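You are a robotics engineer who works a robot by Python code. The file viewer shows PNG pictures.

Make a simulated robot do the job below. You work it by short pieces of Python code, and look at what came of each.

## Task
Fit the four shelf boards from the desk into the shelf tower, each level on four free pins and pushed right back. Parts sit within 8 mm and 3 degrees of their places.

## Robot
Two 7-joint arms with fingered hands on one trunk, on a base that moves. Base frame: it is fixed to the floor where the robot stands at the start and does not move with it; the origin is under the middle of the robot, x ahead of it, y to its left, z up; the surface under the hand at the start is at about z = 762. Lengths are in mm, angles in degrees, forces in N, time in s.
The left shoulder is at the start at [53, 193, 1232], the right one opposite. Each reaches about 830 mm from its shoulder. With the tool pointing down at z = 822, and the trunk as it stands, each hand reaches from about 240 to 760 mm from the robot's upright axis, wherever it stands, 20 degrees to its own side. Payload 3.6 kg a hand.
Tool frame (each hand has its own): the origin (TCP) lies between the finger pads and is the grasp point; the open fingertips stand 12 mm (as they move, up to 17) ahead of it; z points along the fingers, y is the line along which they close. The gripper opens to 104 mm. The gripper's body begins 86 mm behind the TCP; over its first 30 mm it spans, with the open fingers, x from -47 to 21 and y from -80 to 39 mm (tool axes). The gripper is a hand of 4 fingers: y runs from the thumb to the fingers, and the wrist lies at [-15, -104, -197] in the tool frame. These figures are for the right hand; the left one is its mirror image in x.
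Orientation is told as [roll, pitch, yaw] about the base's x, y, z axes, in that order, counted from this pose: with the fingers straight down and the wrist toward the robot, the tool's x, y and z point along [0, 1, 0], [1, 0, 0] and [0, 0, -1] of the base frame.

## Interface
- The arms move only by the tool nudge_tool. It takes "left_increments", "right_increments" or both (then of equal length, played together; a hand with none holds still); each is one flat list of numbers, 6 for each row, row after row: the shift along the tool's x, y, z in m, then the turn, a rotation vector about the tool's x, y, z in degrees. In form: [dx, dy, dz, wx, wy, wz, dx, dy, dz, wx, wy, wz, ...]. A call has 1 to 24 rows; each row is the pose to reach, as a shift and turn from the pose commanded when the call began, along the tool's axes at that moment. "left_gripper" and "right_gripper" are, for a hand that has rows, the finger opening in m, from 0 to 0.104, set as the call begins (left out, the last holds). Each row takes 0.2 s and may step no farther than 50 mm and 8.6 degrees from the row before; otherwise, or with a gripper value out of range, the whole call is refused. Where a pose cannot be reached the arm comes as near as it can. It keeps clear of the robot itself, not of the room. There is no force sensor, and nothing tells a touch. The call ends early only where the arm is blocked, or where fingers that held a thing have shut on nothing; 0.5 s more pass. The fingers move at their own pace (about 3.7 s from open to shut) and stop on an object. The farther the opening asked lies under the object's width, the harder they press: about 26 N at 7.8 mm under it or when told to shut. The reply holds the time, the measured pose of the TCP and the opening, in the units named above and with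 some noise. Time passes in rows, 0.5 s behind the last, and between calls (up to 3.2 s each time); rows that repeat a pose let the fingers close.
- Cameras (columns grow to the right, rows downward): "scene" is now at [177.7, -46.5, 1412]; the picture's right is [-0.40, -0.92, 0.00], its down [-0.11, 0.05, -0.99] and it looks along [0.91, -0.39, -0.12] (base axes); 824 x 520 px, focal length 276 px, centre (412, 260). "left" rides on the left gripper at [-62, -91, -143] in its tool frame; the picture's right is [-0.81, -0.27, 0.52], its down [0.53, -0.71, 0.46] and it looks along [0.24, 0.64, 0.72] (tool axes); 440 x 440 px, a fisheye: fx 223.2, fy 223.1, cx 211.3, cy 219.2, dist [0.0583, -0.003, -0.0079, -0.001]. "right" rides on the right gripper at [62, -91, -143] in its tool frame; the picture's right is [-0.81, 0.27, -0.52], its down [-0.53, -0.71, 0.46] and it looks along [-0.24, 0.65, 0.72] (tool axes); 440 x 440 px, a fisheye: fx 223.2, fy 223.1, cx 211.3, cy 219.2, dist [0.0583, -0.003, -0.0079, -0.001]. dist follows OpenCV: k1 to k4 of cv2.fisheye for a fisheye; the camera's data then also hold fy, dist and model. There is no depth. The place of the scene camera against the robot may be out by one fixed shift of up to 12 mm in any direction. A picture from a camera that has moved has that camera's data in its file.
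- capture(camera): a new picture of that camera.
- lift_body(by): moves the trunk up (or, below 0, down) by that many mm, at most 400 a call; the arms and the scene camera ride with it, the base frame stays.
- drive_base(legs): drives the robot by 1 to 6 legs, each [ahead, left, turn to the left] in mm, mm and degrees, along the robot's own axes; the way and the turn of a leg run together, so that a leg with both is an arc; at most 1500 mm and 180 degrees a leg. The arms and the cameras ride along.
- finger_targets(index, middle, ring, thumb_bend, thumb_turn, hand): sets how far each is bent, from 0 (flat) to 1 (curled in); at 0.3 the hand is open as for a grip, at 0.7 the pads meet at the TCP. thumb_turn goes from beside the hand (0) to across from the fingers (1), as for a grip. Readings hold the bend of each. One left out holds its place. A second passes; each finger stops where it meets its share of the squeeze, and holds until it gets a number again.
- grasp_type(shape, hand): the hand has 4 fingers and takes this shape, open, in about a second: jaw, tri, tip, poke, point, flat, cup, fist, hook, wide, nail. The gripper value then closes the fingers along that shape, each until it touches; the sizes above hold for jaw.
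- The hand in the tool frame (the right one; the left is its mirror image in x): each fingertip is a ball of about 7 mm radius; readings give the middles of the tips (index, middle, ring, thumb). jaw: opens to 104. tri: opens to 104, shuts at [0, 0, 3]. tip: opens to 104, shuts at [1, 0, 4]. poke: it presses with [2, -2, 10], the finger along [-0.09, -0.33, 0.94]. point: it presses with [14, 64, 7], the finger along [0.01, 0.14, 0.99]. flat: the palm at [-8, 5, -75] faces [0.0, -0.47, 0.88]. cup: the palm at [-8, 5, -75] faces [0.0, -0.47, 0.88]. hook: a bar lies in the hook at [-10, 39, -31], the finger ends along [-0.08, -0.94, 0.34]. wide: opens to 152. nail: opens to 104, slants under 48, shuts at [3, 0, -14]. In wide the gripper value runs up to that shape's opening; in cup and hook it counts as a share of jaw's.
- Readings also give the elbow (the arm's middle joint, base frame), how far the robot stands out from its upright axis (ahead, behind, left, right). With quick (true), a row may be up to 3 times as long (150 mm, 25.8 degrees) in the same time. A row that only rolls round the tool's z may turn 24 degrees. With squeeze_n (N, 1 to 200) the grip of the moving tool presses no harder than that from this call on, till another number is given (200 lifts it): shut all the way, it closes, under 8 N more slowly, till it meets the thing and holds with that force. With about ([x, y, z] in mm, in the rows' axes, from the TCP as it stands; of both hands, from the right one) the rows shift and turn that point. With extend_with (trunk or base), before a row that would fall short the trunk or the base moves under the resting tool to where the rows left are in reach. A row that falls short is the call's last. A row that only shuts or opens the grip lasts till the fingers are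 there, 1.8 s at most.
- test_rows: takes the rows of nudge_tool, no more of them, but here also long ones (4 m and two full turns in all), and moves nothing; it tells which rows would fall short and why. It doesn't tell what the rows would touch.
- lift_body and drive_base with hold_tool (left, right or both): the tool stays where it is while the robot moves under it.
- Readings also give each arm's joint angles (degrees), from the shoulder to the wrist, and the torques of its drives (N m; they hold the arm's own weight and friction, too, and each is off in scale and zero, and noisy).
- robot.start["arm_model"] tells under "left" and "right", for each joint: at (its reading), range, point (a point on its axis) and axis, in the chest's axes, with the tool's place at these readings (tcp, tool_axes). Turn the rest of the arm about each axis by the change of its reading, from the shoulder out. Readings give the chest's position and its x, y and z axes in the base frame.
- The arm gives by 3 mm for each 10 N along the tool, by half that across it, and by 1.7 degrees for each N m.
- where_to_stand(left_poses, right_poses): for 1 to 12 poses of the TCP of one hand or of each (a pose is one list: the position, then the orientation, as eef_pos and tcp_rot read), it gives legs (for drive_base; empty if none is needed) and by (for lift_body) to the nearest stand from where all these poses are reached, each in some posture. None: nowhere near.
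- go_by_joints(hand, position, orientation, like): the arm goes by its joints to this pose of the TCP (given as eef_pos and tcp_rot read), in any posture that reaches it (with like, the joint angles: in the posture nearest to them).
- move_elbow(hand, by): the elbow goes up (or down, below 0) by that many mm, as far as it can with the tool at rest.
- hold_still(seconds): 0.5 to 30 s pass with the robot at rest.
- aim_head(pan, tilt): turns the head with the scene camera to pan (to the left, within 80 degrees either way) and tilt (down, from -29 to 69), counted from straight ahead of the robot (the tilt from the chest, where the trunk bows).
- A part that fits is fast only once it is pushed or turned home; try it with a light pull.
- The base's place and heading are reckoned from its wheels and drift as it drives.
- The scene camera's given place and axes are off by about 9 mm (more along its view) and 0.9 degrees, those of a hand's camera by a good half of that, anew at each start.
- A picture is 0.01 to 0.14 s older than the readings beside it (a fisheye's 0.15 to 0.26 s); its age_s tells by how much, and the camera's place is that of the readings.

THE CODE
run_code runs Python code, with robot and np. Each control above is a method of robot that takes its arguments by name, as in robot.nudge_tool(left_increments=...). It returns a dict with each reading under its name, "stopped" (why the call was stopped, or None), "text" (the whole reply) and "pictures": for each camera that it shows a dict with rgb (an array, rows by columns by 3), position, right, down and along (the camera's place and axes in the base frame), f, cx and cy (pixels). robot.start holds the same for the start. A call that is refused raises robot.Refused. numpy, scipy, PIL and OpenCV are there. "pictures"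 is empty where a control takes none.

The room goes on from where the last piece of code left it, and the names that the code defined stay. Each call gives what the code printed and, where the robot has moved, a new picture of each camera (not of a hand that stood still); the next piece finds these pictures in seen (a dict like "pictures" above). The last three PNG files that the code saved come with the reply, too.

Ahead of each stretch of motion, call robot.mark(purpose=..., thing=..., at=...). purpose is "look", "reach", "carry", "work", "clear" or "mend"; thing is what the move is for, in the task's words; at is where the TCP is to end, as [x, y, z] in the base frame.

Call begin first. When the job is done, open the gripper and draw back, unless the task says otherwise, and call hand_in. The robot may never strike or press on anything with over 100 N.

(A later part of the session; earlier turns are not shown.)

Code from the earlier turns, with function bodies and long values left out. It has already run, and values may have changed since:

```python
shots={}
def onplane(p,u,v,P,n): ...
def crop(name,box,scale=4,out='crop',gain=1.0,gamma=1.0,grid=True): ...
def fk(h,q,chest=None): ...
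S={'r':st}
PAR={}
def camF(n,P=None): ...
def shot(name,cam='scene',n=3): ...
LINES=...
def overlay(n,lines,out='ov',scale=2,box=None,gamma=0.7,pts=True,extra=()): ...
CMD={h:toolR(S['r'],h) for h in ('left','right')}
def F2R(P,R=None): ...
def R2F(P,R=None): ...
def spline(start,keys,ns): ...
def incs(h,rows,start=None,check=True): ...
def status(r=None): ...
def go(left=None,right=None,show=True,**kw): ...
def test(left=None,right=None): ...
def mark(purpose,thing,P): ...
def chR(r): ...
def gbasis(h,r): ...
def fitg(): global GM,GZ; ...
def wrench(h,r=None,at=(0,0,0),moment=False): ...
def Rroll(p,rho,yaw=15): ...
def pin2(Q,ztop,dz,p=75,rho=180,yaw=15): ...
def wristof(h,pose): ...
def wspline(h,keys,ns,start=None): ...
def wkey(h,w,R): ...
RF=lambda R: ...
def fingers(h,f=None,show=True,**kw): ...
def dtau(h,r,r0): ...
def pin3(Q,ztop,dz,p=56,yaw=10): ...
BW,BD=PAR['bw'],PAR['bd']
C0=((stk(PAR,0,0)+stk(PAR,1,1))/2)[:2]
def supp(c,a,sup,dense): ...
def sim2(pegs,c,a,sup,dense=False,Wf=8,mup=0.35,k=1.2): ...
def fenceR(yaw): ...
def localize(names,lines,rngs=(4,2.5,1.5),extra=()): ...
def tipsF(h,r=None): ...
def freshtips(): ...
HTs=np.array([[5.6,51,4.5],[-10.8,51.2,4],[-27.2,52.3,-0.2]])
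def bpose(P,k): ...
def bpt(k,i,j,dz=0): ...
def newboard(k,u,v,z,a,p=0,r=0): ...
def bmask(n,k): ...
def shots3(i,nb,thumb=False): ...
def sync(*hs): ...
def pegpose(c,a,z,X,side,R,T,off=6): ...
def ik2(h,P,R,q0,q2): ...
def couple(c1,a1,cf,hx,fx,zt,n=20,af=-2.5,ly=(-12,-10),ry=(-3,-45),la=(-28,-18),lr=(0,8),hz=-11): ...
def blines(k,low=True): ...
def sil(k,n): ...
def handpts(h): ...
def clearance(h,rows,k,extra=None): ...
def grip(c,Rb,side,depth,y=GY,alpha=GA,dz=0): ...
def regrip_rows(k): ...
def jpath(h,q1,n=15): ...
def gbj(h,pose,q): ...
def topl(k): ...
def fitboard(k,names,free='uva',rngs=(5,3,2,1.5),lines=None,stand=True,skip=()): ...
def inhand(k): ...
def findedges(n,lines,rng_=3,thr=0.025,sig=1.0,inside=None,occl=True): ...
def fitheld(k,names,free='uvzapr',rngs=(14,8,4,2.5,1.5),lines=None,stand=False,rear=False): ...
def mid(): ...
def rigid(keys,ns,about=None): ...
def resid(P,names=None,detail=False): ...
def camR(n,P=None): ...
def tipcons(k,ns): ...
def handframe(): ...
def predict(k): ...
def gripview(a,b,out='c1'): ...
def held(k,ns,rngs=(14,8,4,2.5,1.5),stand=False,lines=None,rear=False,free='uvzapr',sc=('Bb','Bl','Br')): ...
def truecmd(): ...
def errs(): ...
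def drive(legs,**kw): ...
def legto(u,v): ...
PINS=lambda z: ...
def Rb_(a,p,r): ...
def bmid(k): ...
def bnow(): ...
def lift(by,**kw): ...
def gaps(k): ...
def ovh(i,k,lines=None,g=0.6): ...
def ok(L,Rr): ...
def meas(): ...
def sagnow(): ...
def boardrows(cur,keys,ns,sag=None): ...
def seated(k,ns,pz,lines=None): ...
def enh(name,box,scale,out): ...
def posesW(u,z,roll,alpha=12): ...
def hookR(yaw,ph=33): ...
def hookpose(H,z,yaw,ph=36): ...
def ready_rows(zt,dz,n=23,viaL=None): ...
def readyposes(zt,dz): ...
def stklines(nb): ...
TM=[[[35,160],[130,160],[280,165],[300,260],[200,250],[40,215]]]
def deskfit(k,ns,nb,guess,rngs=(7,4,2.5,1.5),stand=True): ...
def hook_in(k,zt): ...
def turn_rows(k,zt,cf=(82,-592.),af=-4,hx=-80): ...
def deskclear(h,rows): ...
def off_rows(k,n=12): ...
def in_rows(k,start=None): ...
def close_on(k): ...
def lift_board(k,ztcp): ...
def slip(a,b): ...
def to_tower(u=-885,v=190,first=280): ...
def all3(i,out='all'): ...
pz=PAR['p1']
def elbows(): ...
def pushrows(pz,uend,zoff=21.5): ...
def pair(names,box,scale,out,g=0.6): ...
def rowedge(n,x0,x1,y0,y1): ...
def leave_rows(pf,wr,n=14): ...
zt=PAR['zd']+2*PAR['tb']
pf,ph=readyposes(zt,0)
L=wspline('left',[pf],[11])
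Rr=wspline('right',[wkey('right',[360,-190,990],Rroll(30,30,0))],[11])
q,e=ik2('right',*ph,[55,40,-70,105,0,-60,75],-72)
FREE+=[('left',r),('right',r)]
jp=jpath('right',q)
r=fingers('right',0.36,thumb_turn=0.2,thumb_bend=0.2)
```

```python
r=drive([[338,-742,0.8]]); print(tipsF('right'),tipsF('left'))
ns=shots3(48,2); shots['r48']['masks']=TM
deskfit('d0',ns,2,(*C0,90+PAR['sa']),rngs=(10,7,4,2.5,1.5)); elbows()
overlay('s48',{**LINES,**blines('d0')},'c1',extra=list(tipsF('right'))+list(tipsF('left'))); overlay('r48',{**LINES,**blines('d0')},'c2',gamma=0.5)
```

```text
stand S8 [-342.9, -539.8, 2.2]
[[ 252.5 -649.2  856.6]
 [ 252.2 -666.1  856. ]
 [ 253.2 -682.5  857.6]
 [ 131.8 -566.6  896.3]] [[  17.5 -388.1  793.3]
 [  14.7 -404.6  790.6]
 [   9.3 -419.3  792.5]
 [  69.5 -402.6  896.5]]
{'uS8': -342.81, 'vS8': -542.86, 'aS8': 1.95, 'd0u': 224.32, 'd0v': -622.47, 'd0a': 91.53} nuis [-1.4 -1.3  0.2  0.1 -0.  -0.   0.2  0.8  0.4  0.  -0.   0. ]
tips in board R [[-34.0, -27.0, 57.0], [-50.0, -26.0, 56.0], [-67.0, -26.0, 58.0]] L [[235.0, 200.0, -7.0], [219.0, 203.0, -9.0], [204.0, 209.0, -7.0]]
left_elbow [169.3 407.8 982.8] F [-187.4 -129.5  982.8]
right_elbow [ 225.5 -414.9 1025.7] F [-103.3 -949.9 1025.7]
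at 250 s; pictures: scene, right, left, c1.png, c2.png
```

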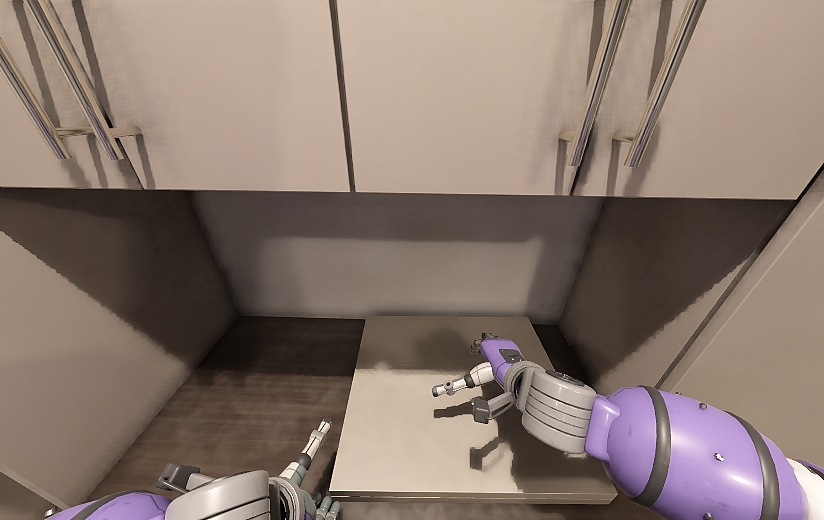

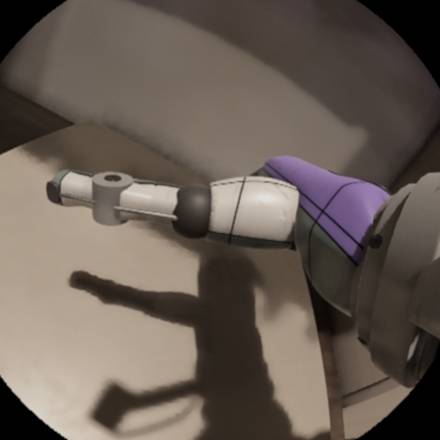

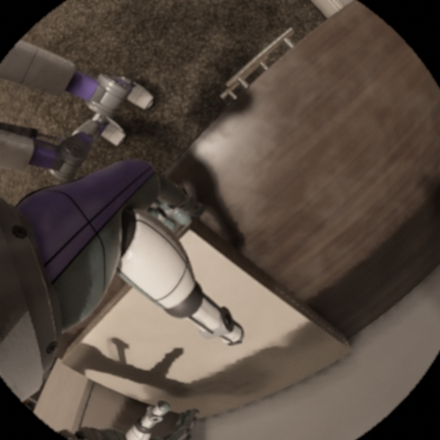

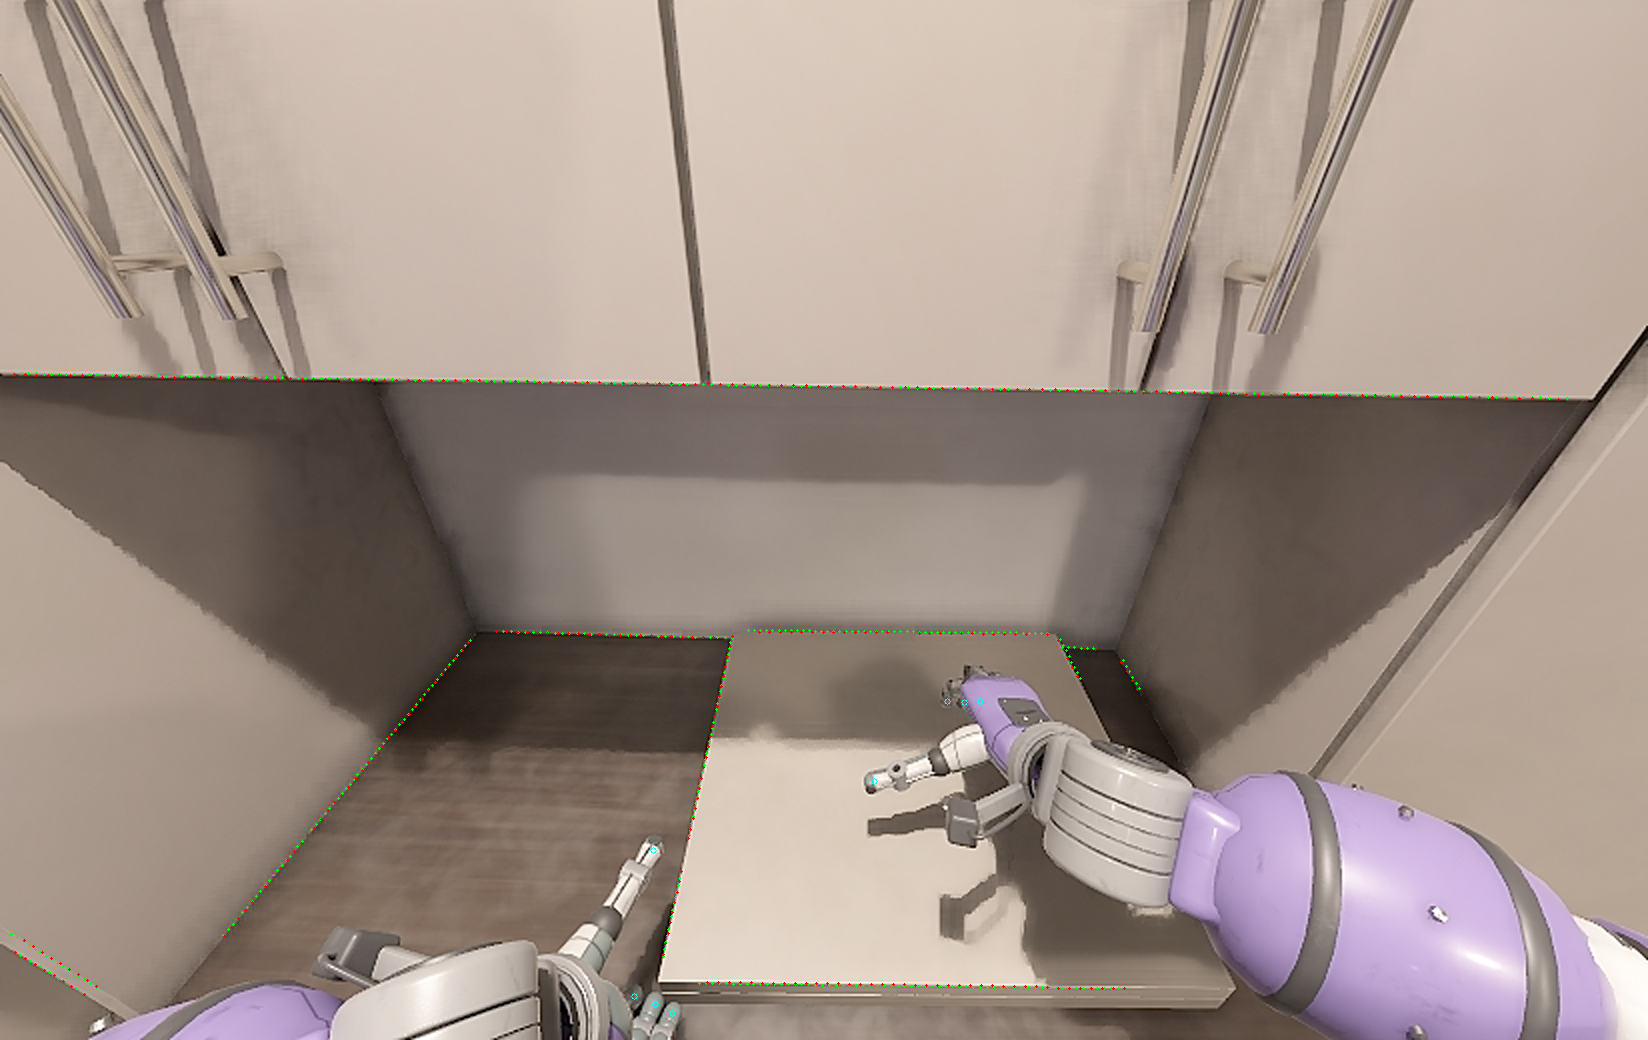

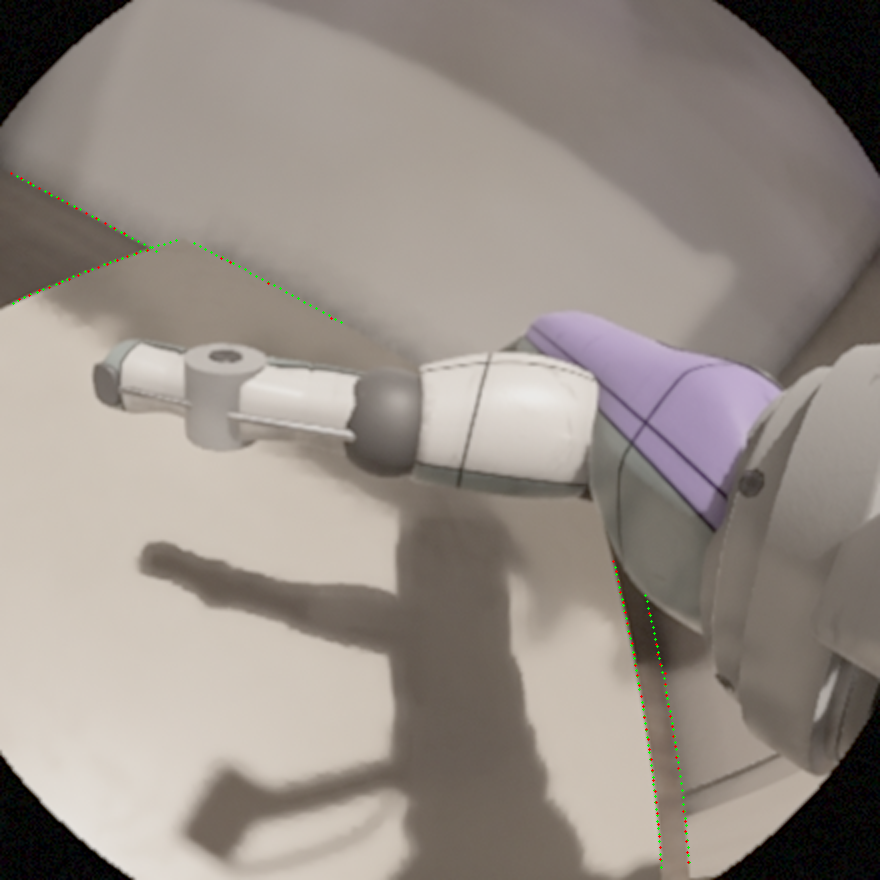

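```python
print(S['r']['stands out'])
k='d0'; c,R=bpose(PAR,k); H=(c+R@[-82,-(BD/2+9),0])[:2]
rows=spline(CMD['right'],[hookpose(H+[-14,0],zt+30,1.5),hookpose(H,zt+12,1.5),hookpose(H,zt-9,1.5)],[6,2,3])
qq=np.array(S['r']['right_joint angles'])
for q3 in (-69,-50,-35):
    out=[]; q_=qq.copy()
    for P,R_ in [CMD['right']]+rows:
        q_,e=ik2('right',P,R_,q_,q3); pts=fk('right',q_,chR(S['r']))[2]; out.append(R2F(pts[3]).round().tolist())
    print(q3,out,q_)
for n in shots:
    if n[0]=='r' and shots[n].get('stand')=='D':
        rd=shots[n]['read']; print(n,rd['right_joint angles'],rd['right_elbow'])
crop(shots['s48'],(560,140,824,520),3,'c1')
print(onplane(camF('s48'),799,200,[0,PAR['vd'],0],[0,1,0]),onplane(camF('s48'),660,385,[0,PAR['vd'],0],[0,1,0]),onplane(camF('s48'),680,385,[0,PAR['vd'],0],[0,1,0]),onplane(camF('s48'),823,400,[0,PAR['vd'],0],[0,1,0]))
```

```text
[604.0, 260.0, 483.0, 484.0]
-69 [[-103.0, -950.0, 1028.0], [-87.0, -939.0, 1032.0], [-73.0, -927.0, 1034.0], [-60.0, -913.0, 1034.0], [-49.0, -899.0, 1035.0], [-39.0, -886.0, 1034.0], [-33.0, -875.0, 1034.0], [-28.0, -864.0, 1032.0], [-26.0, -856.0, 1029.0], [-26.0, -853.0, 1026.0], [-27.0, -850.0, 1023.0], [-27.0, -847.0, 1020.0]] [ 80.   27.4 -69.   59.2  18.4 -31.5  61. ]
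-50 [[-133.0, -930.0, 980.0], [-114.0, -919.0, 984.0], [-96.0, -906.0, 987.0], [-81.0, -893.0, 990.0], [-68.0, -879.0, 993.0], [-57.0, -866.0, 995.0], [-50.0, -855.0, 997.0], [-44.0, -845.0, 997.0], [-42.0, -838.0, 996.0], [-42.0, -835.0, 994.0], [-42.0, -832.0, 992.0], [-42.0, -830.0, 991.0]] [ 72.   23.1 -50.   59.2  16.6 -34.3  45.1]
-35 [[-161.0, -896.0, 939.0], [-137.0, -886.0, 944.0], [-116.0, -875.0, 950.0], [-98.0, -862.0, 955.0], [-83.0, -850.0, 961.0], [-71.0, -839.0, 966.0], [-62.0, -830.0, 970.0], [-56.0, -821.0, 972.0], [-53.0, -815.0, 973.0], [-53.0, -813.0, 972.0], [-53.0, -810.0, 971.0], [-54.0, -808.0, 970.0]] [ 66.9  17.9 -35.   59.3  14.2 -36.3  32.3]
r10 [84.5, 24.9, -75.0, 61.3, 18.9, -38.8, 60.7] [207.4, -925.5, 1102.0]
r11 [78.5, 16.1, -71.2, 40.3, 14.3, -20.9, 63.1] [210.9, -876.8, 1071.1]
[ 144.6 -931.4 1220.5] [ 144.5 -931.4  912. ] [ 123.4 -931.4  942.6] [  25.5 -931.4 1061.2]
at 250 s; pictures: c1.png
```

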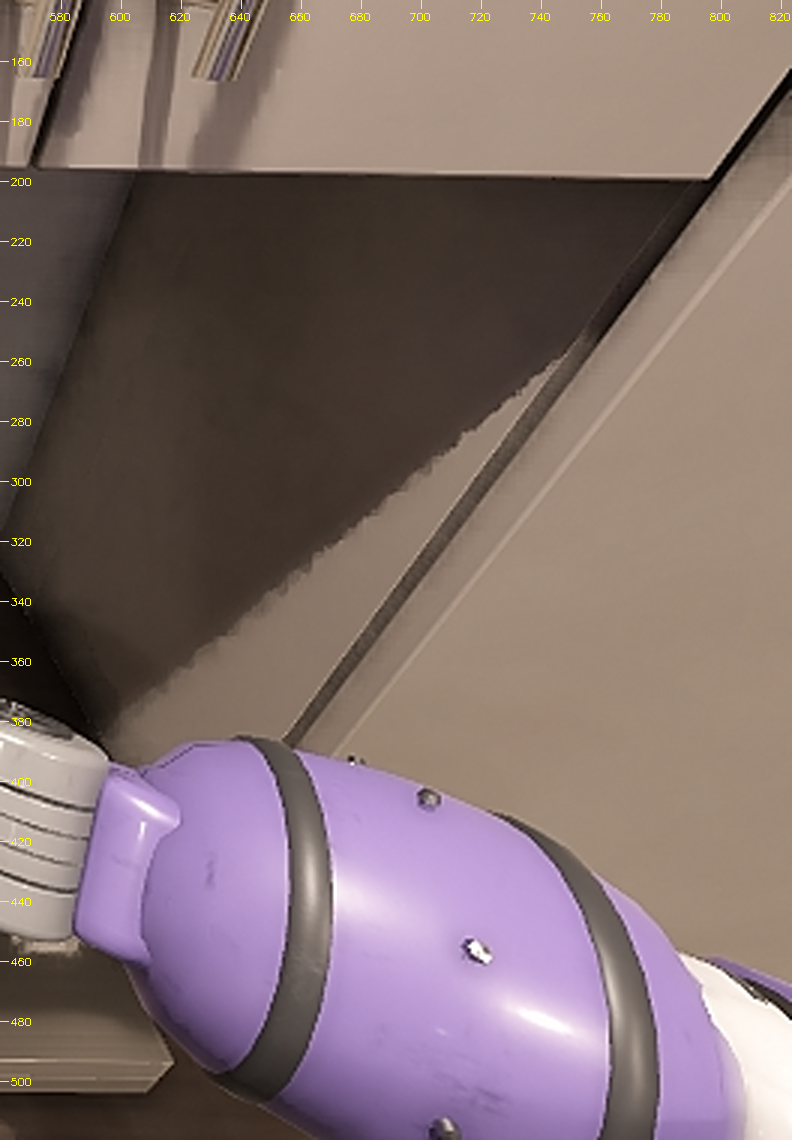

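```python
print([(n,shots[n].get('stand')) for n in shots if shots[n]['cam']=='scene'])
ex=[[u,v,z] for u in (-5,) for v in (-931,) for z in range(0,1500,100)]
overlay('s39',LINES,'c1',2,pts=False,extra=ex)
overlay('s40',LINES,'c2',2,pts=False,extra=ex)
```

```text
[('s0', 'A'), ('s1', 'A'), ('s2', 'A'), ('s3', 'A'), ('s4', 'A'), ('s5', 'A'), ('s6', 'B'), ('s7', 'B'), ('s8', 'C'), ('s9', 'C'), ('s10', 'C'), ('s11', 'C'), ('s12', 'C'), ('s13', 'D'), ('s14', 'E'), ('s15', 'E'), ('s16', 'E'), ('s17', 'E'), ('s18', 'E'), ('s19', 'E'), ('s20', 'E'), ('s21', 'E'), ('s22', 'E'), ('s23', 'S1'), ('s24', 'S1'), ('s25', 'S1'), ('s26', 'S2'), ('s27', 'S2'), ('s28', 'S2'), ('s29', 'S2'), ('s30', 'S2'), ('s31', 'S2'), ('s32', 'S2'), ('s33', 'S3'), ('s34', 'S4'), ('s35', 'S4'), ('s36', 'S4'), ('s37', 'S4'), ('s38', 'S4'), ('s39', 'S5'), ('s40', 'S6'), ('s41', 'S6'), ('s42', 'S6'), ('s43', 'S7'), ('s44', 'S7'), ('s45', 'S7'), ('s46', 'S7'), ('s47', 'S7'), ('s48', 'S8')]
at 250 s; pictures: c1.png, c2.png
```

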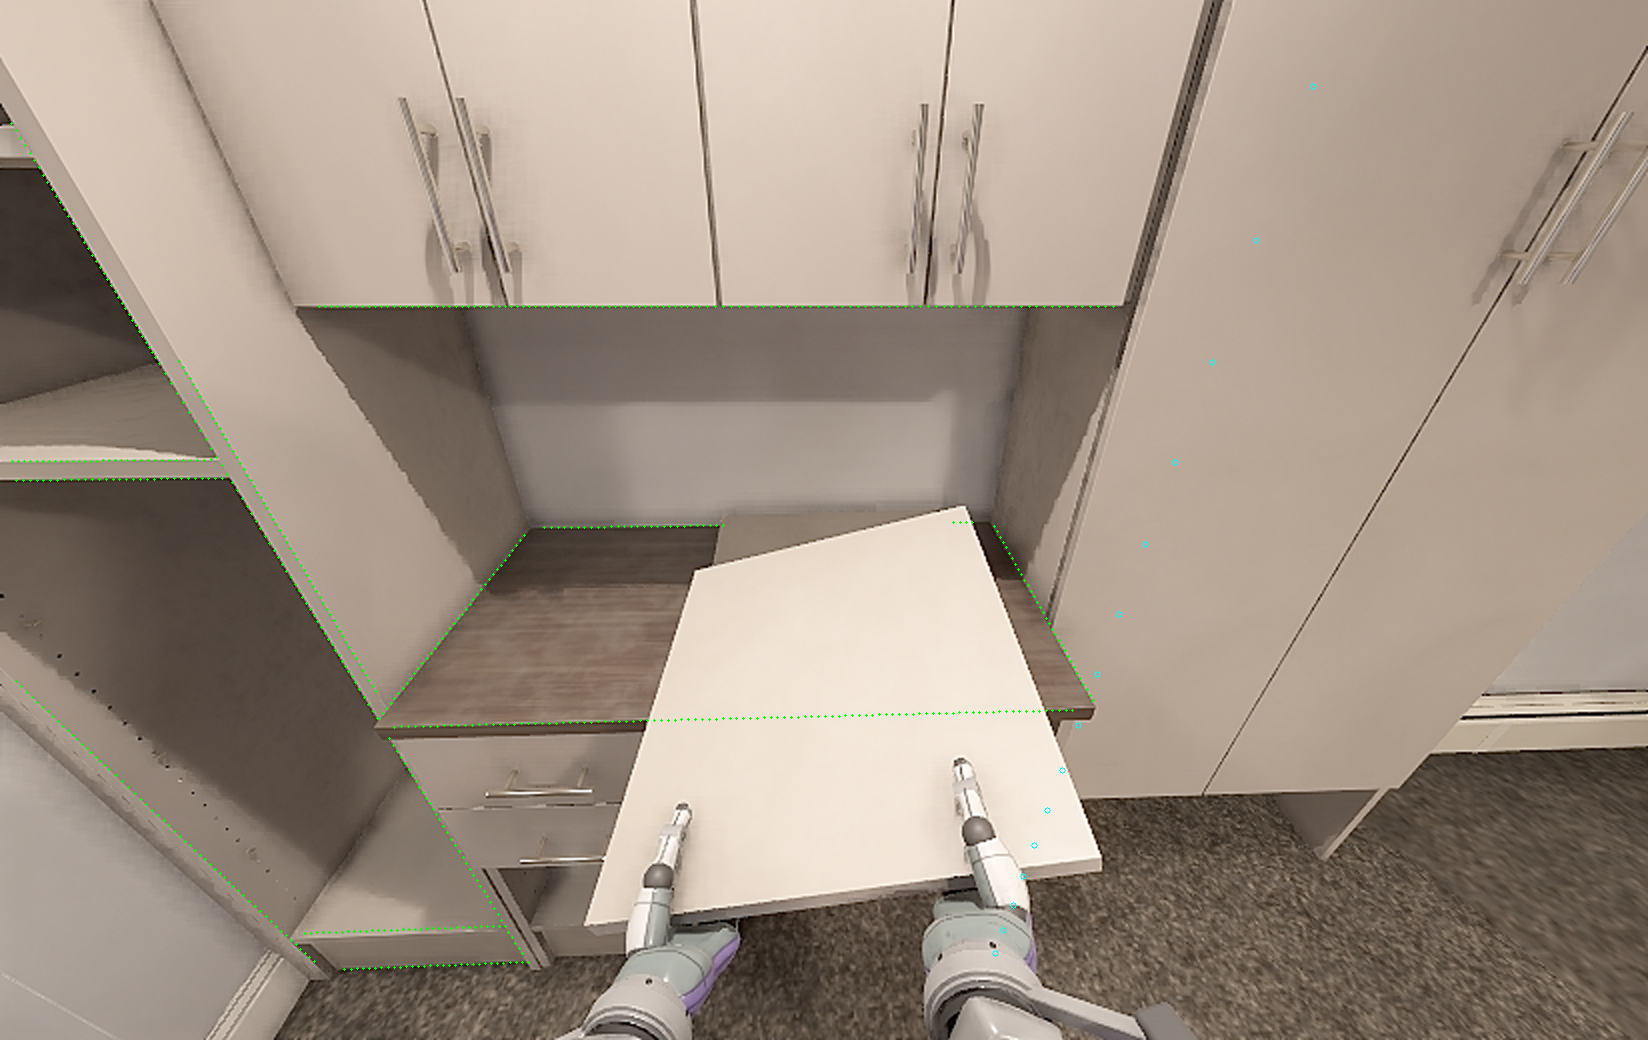

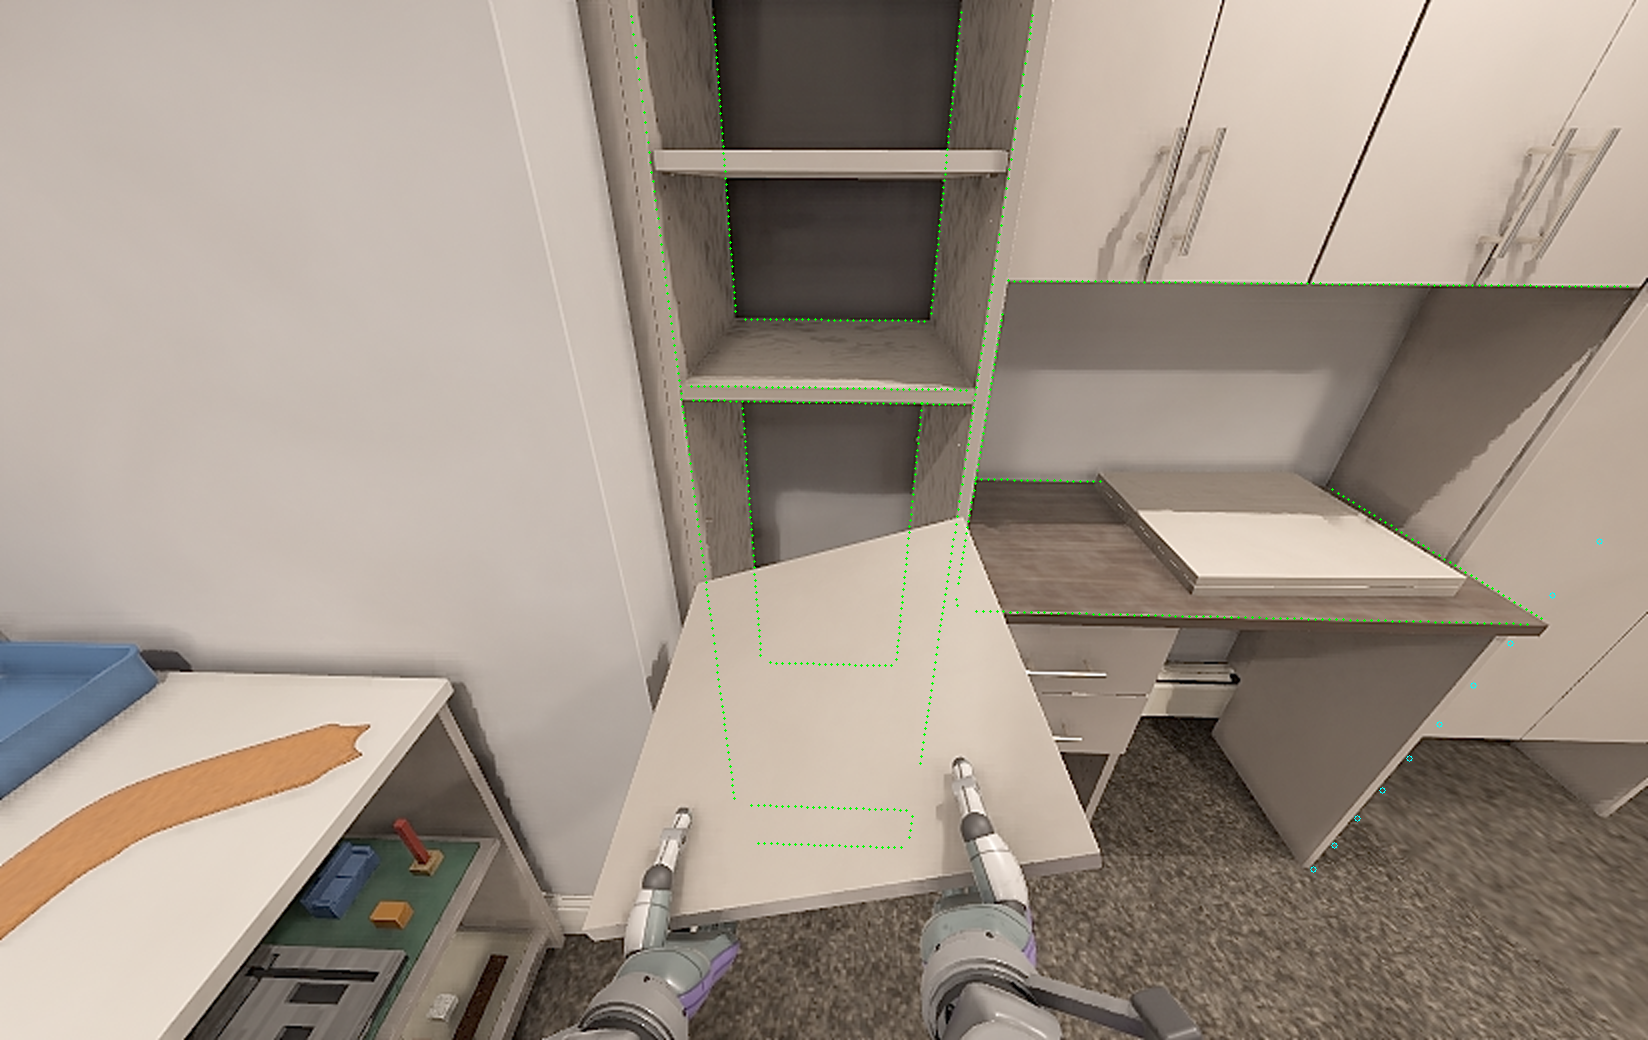

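```python
def hook_in(k,zt,dz=-11,left=None):
    c,R=bpose(PAR,k); H=(c+R@[-82,-(BD/2+9),0])[:2]; print('hook at',H)
    rows=spline(CMD['right'],[hookpose(H+[-14,0],zt+30,1.5),hookpose(H,zt+12,1.5),hookpose(H,zt+dz,1.5)],[6,2,3])
    t=robot.test_rows(right_increments=incs('right',rows))
    if 'every row' not in t['text']: print(t['text']); return False
    r=go(left,rows); T=tipsF('right')[:3]; print(T,wrench('right',at=HTs[1]))
    return (not r['stopped']) and T[:,2].mean()<zt-5
print(hook_in('d0',zt),zt)
shot('r49','right'); pair(['r34','r49'],(180,120,340,280),4,'c1')
```

```text
hook at [ 428.9 -699. ]
t 255.3 stopped: None base [-2.3, -543.1, -8.9] chest [45.0, -553.1, 1194.1]
  l F [  41.1 -402.5  845. ] err [-0.6  0.2 -0.1] [ 0.1 -0.   0.2] w 97.5 [0.31, 0.3, 0.3, 0.34, 0.97] 
      q [49.9, 48.6, -59.1, 140.9, 23.2, -90.9, -120.0] tau [7.58, 4.08, 4.32, 4.82, -0.35, 0.09, 0.11] 
      tips [[-5.6, 57.0, 2.7], [11.1, 59.4, 3.9], [26.5, 59.1, 0.4], [0.1, -59.3, 1.6]]
  r F [ 376.1 -688.8  779.7] err [-2.5 -0.3  0.7] [ 0.  -0.3  0.1] w 135.8 [0.36, 0.36, 0.36, 0.21, 0.21] 
      q [80.2, 27.9, -70.3, 60.0, 17.6, -31.3, 62.9] tau [17.32, 2.71, 4.81, 2.98, -0.41, 0.74, 0.05] 
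      tips [[5.8, 52.1, 4.6], [-11.0, 51.1, 3.1], [-27.2, 51.9, 0.0], [100.0, -48.7, -58.1]]
[[ 427.  -682.7  791.4]
 [ 426.1 -699.6  790.8]
 [ 426.4 -716.   792.3]] [-8.3 -1.1  4.3 -0.  -0.   0. ]
True 800.0176677129552
at 256 s; pictures: scene, right, c1.png
```

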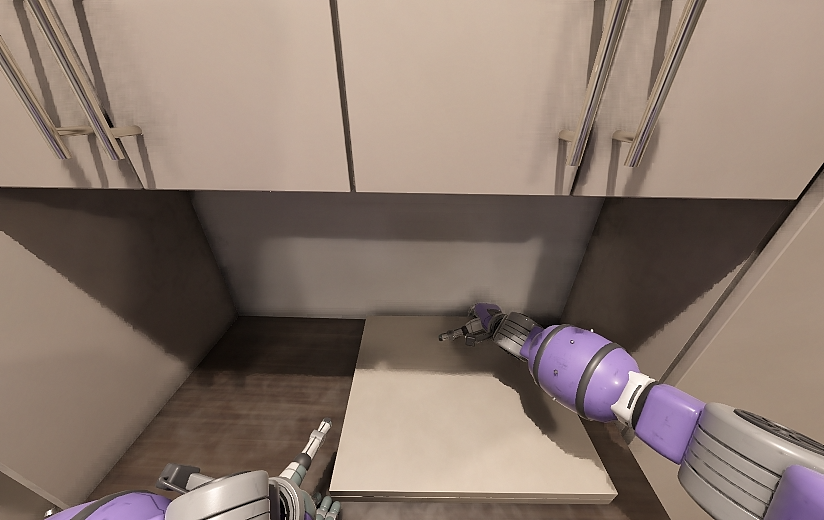

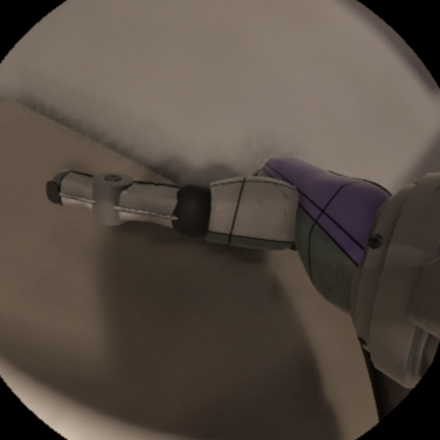

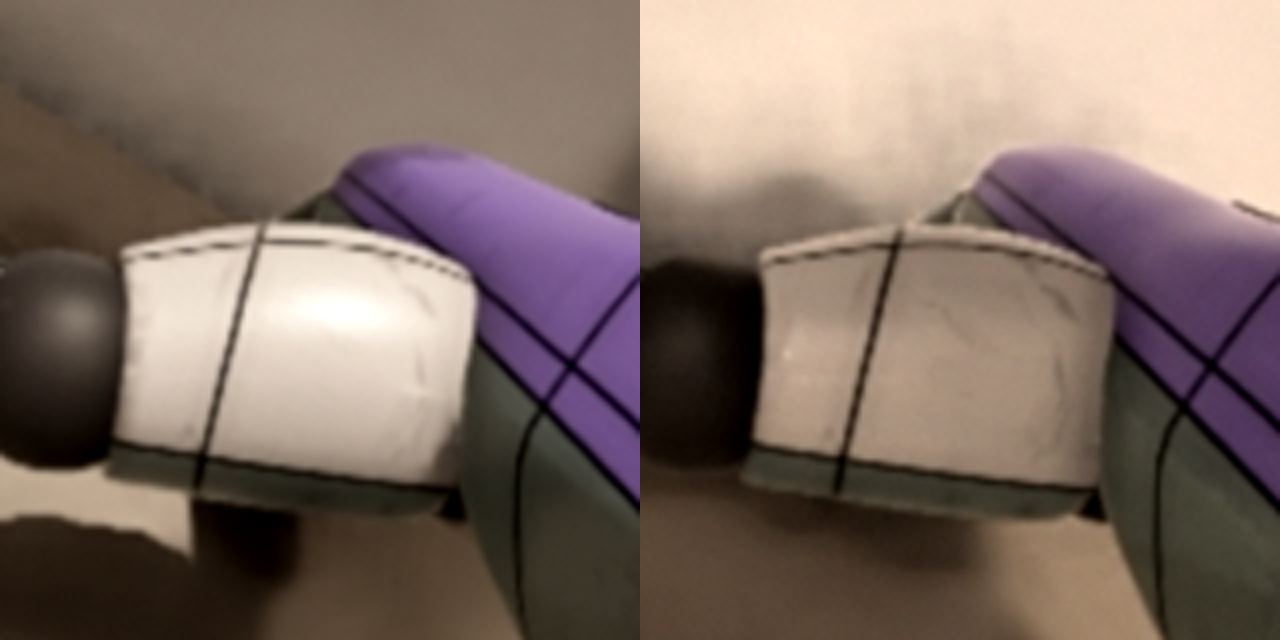

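```python
mark('work','pull the third shelf board out',CMD['right'][0]-[170,0,0])
r=drive([[-170,0,0]]); print(tipsF('right'))
ns=shots3(50,1); shots['r50']['masks']=TM
deskfit('d1',ns,2,(68,-592,81),rngs=(12,9,6,4,2.5,1.5)); overlay('s50',{**LINES,**blines('d1')},'c1',extra=list(tipsF('right'))+list(tipsF('left')))
```

```text
stand S9 [-520.8, -552.9, 1.8]
[[ 248.3 -688.6  791.2]
 [ 248.4 -705.4  790.3]
 [ 248.7 -721.6  791.3]
 [ 131.6 -600.9  831.3]]
{'uS9': -521.46, 'vS9': -554.39, 'aS9': 1.84, 'd1u': 60.28, 'd1v': -585.46, 'd1a': 77.91} nuis [ 0.9  1.  -0.4  0.1  0.   0.   1.   0.6 -1.  -0.  -0.  -0. ]
tips in board R [[-63.0, -205.0, -9.0], [-80.0, -209.0, -10.0], [-95.0, -212.0, -9.0]] L [[135.0, 255.0, -7.0], [119.0, 255.0, -10.0], [103.0, 257.0, -8.0]]
at 262 s; pictures: scene, right, left, c1.png
```

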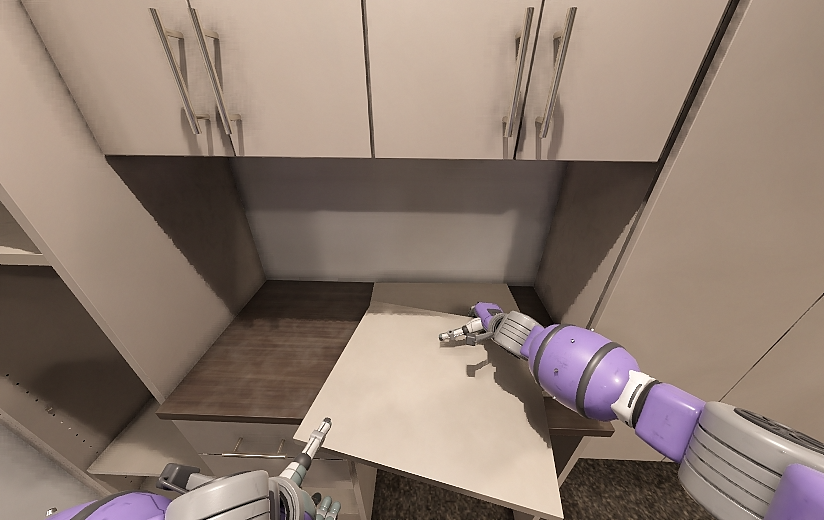

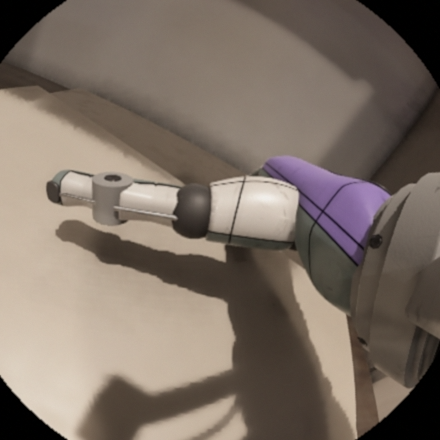

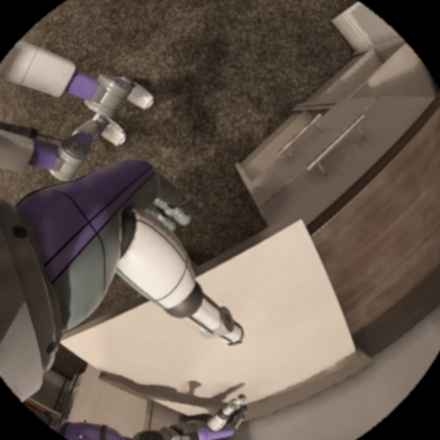

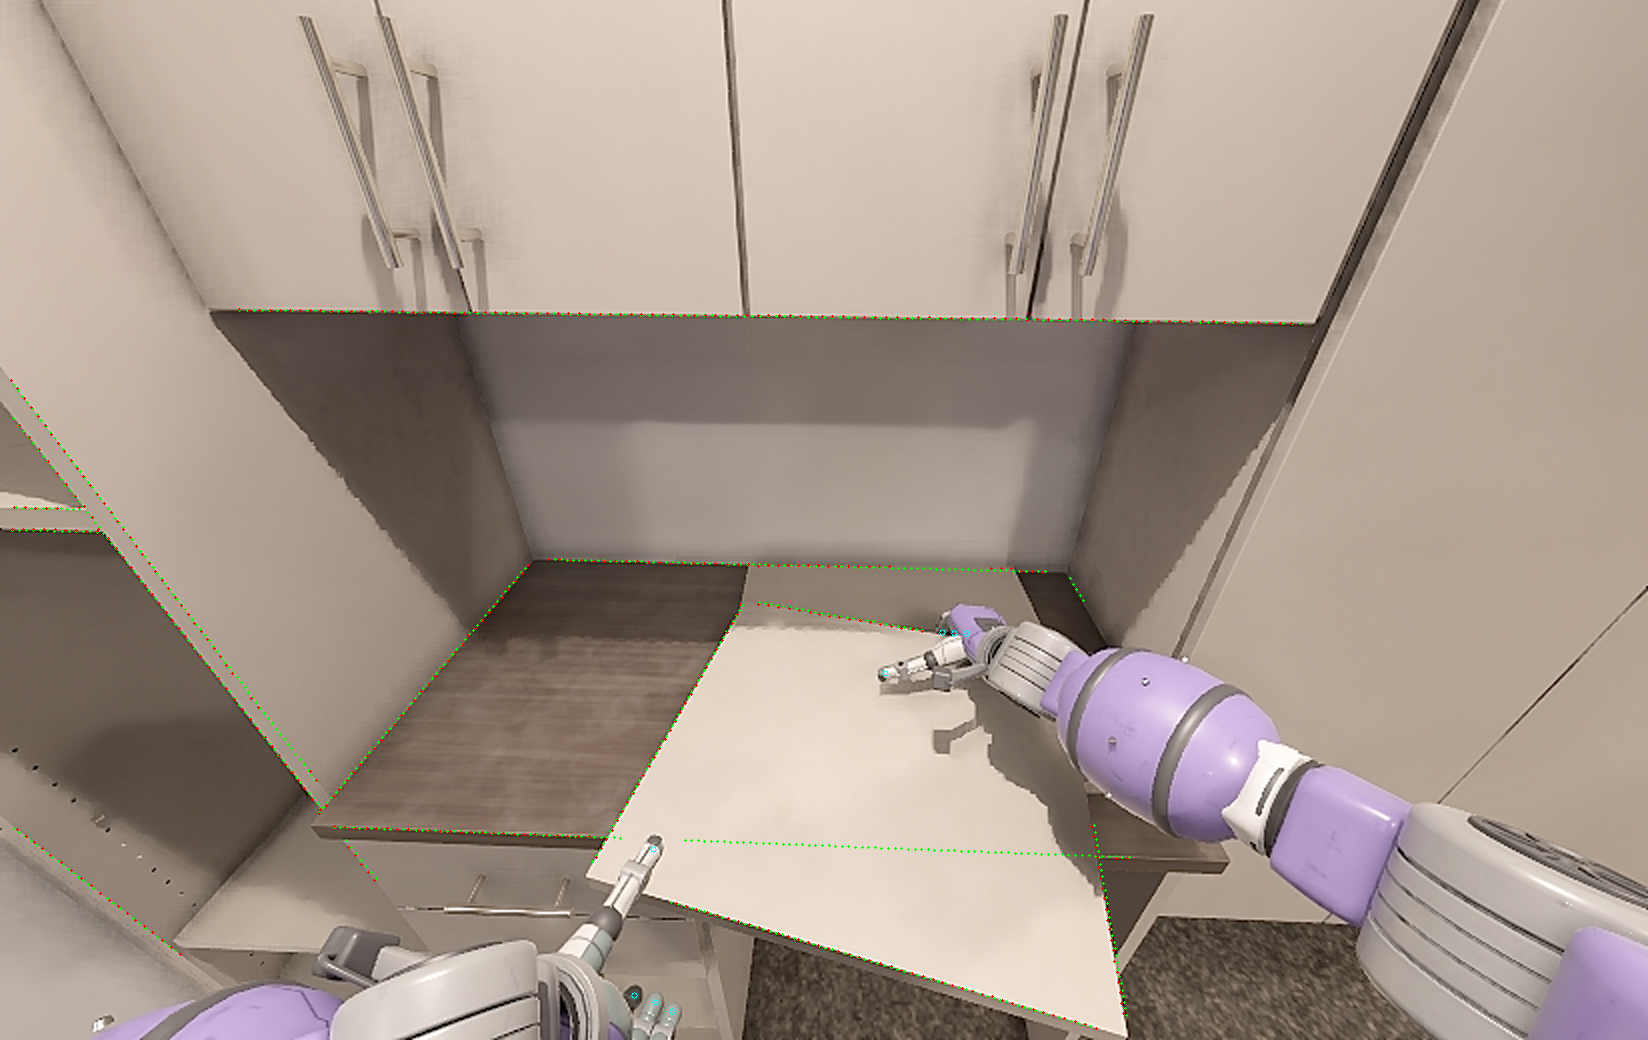

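```python
L,Rr=turn_rows('d1',zt,cf=(69,-580.),af=-5)
print(len(L),R2F(L[0][0]),R2F(L[1][0]),R2F(Rr[1][0])-R2F(CMD['right'][0]))
if ok(L,Rr):
    mark('work','turn the third shelf board a quarter turn',Rr[-1][0])
    r=go(L,Rr)
    ns=shots3(51,1); shots['r51']['masks']=TM
    deskfit('d2',ns,2,(74,-580,0),stand=False,rngs=(9,6,4,2.5,1.5)); overlay('s51',blines('d2'),'c1')
```

```text
21 [-110.3 -411.7  845.4] [ -82.2 -413.6  845.6] [-5.   3.8 -2.9]
t 269.1 stopped: None base [-179.2, -519.5, -9.0] chest [-133.2, -523.6, 1193.3]
  l F [ 216.8 -371.3  848.1] err [-0.3  3.1 -1.9] [ 0.6  0.1 -0.2] w 96.7 [0.31, 0.3, 0.31, 0.34, 0.97] 
      q [83.0, 19.6, -57.6, 58.6, 33.4, -58.3, -158.7] tau [18.9, -2.68, 5.01, 6.53, 0.43, 1.23, 0.2] 
      tips [[-5.6, 57.0, 2.7], [11.1, 59.4, 3.9], [28.5, 58.2, 0.6], [0.1, -59.3, 1.6]]
  r F [ -53.8 -744.5  780.9] err [ 1.6 -3.8  4. ] [-0.3 -0.6 -0.9] w 142.5 [0.27, 0.36, 0.36, 0.21, 0.22] 
      q [46.9, 34.9, -59.4, 113.4, -22.8, -103.9, 103.4] tau [5.16, 0.29, 0.98, 7.19, 0.63, 0.88, -0.07] 
      tips [[5.0, 61.8, 1.0], [-10.9, 50.8, 3.7], [-27.2, 52.3, 1.0], [100.0, -48.7, -58.1]]
{'d2u': 70.9, 'd2v': -584.81, 'd2a': 1.01} nuis [ 0.9 -4.8 -1.4  0.8  0.1  0.3  0.2  2.2  1.9  0.2 -1.4  0. ]
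tips in board R [[-86.0, -198.0, 2.0], [-103.0, -202.0, -6.0], [-115.0, -213.0, -5.0]] L [[137.0, 227.0, -5.0], [135.0, 211.0, -11.0], [128.0, 195.0, -11.0]]
at 272 s; pictures: scene, right, left, c1.png
```

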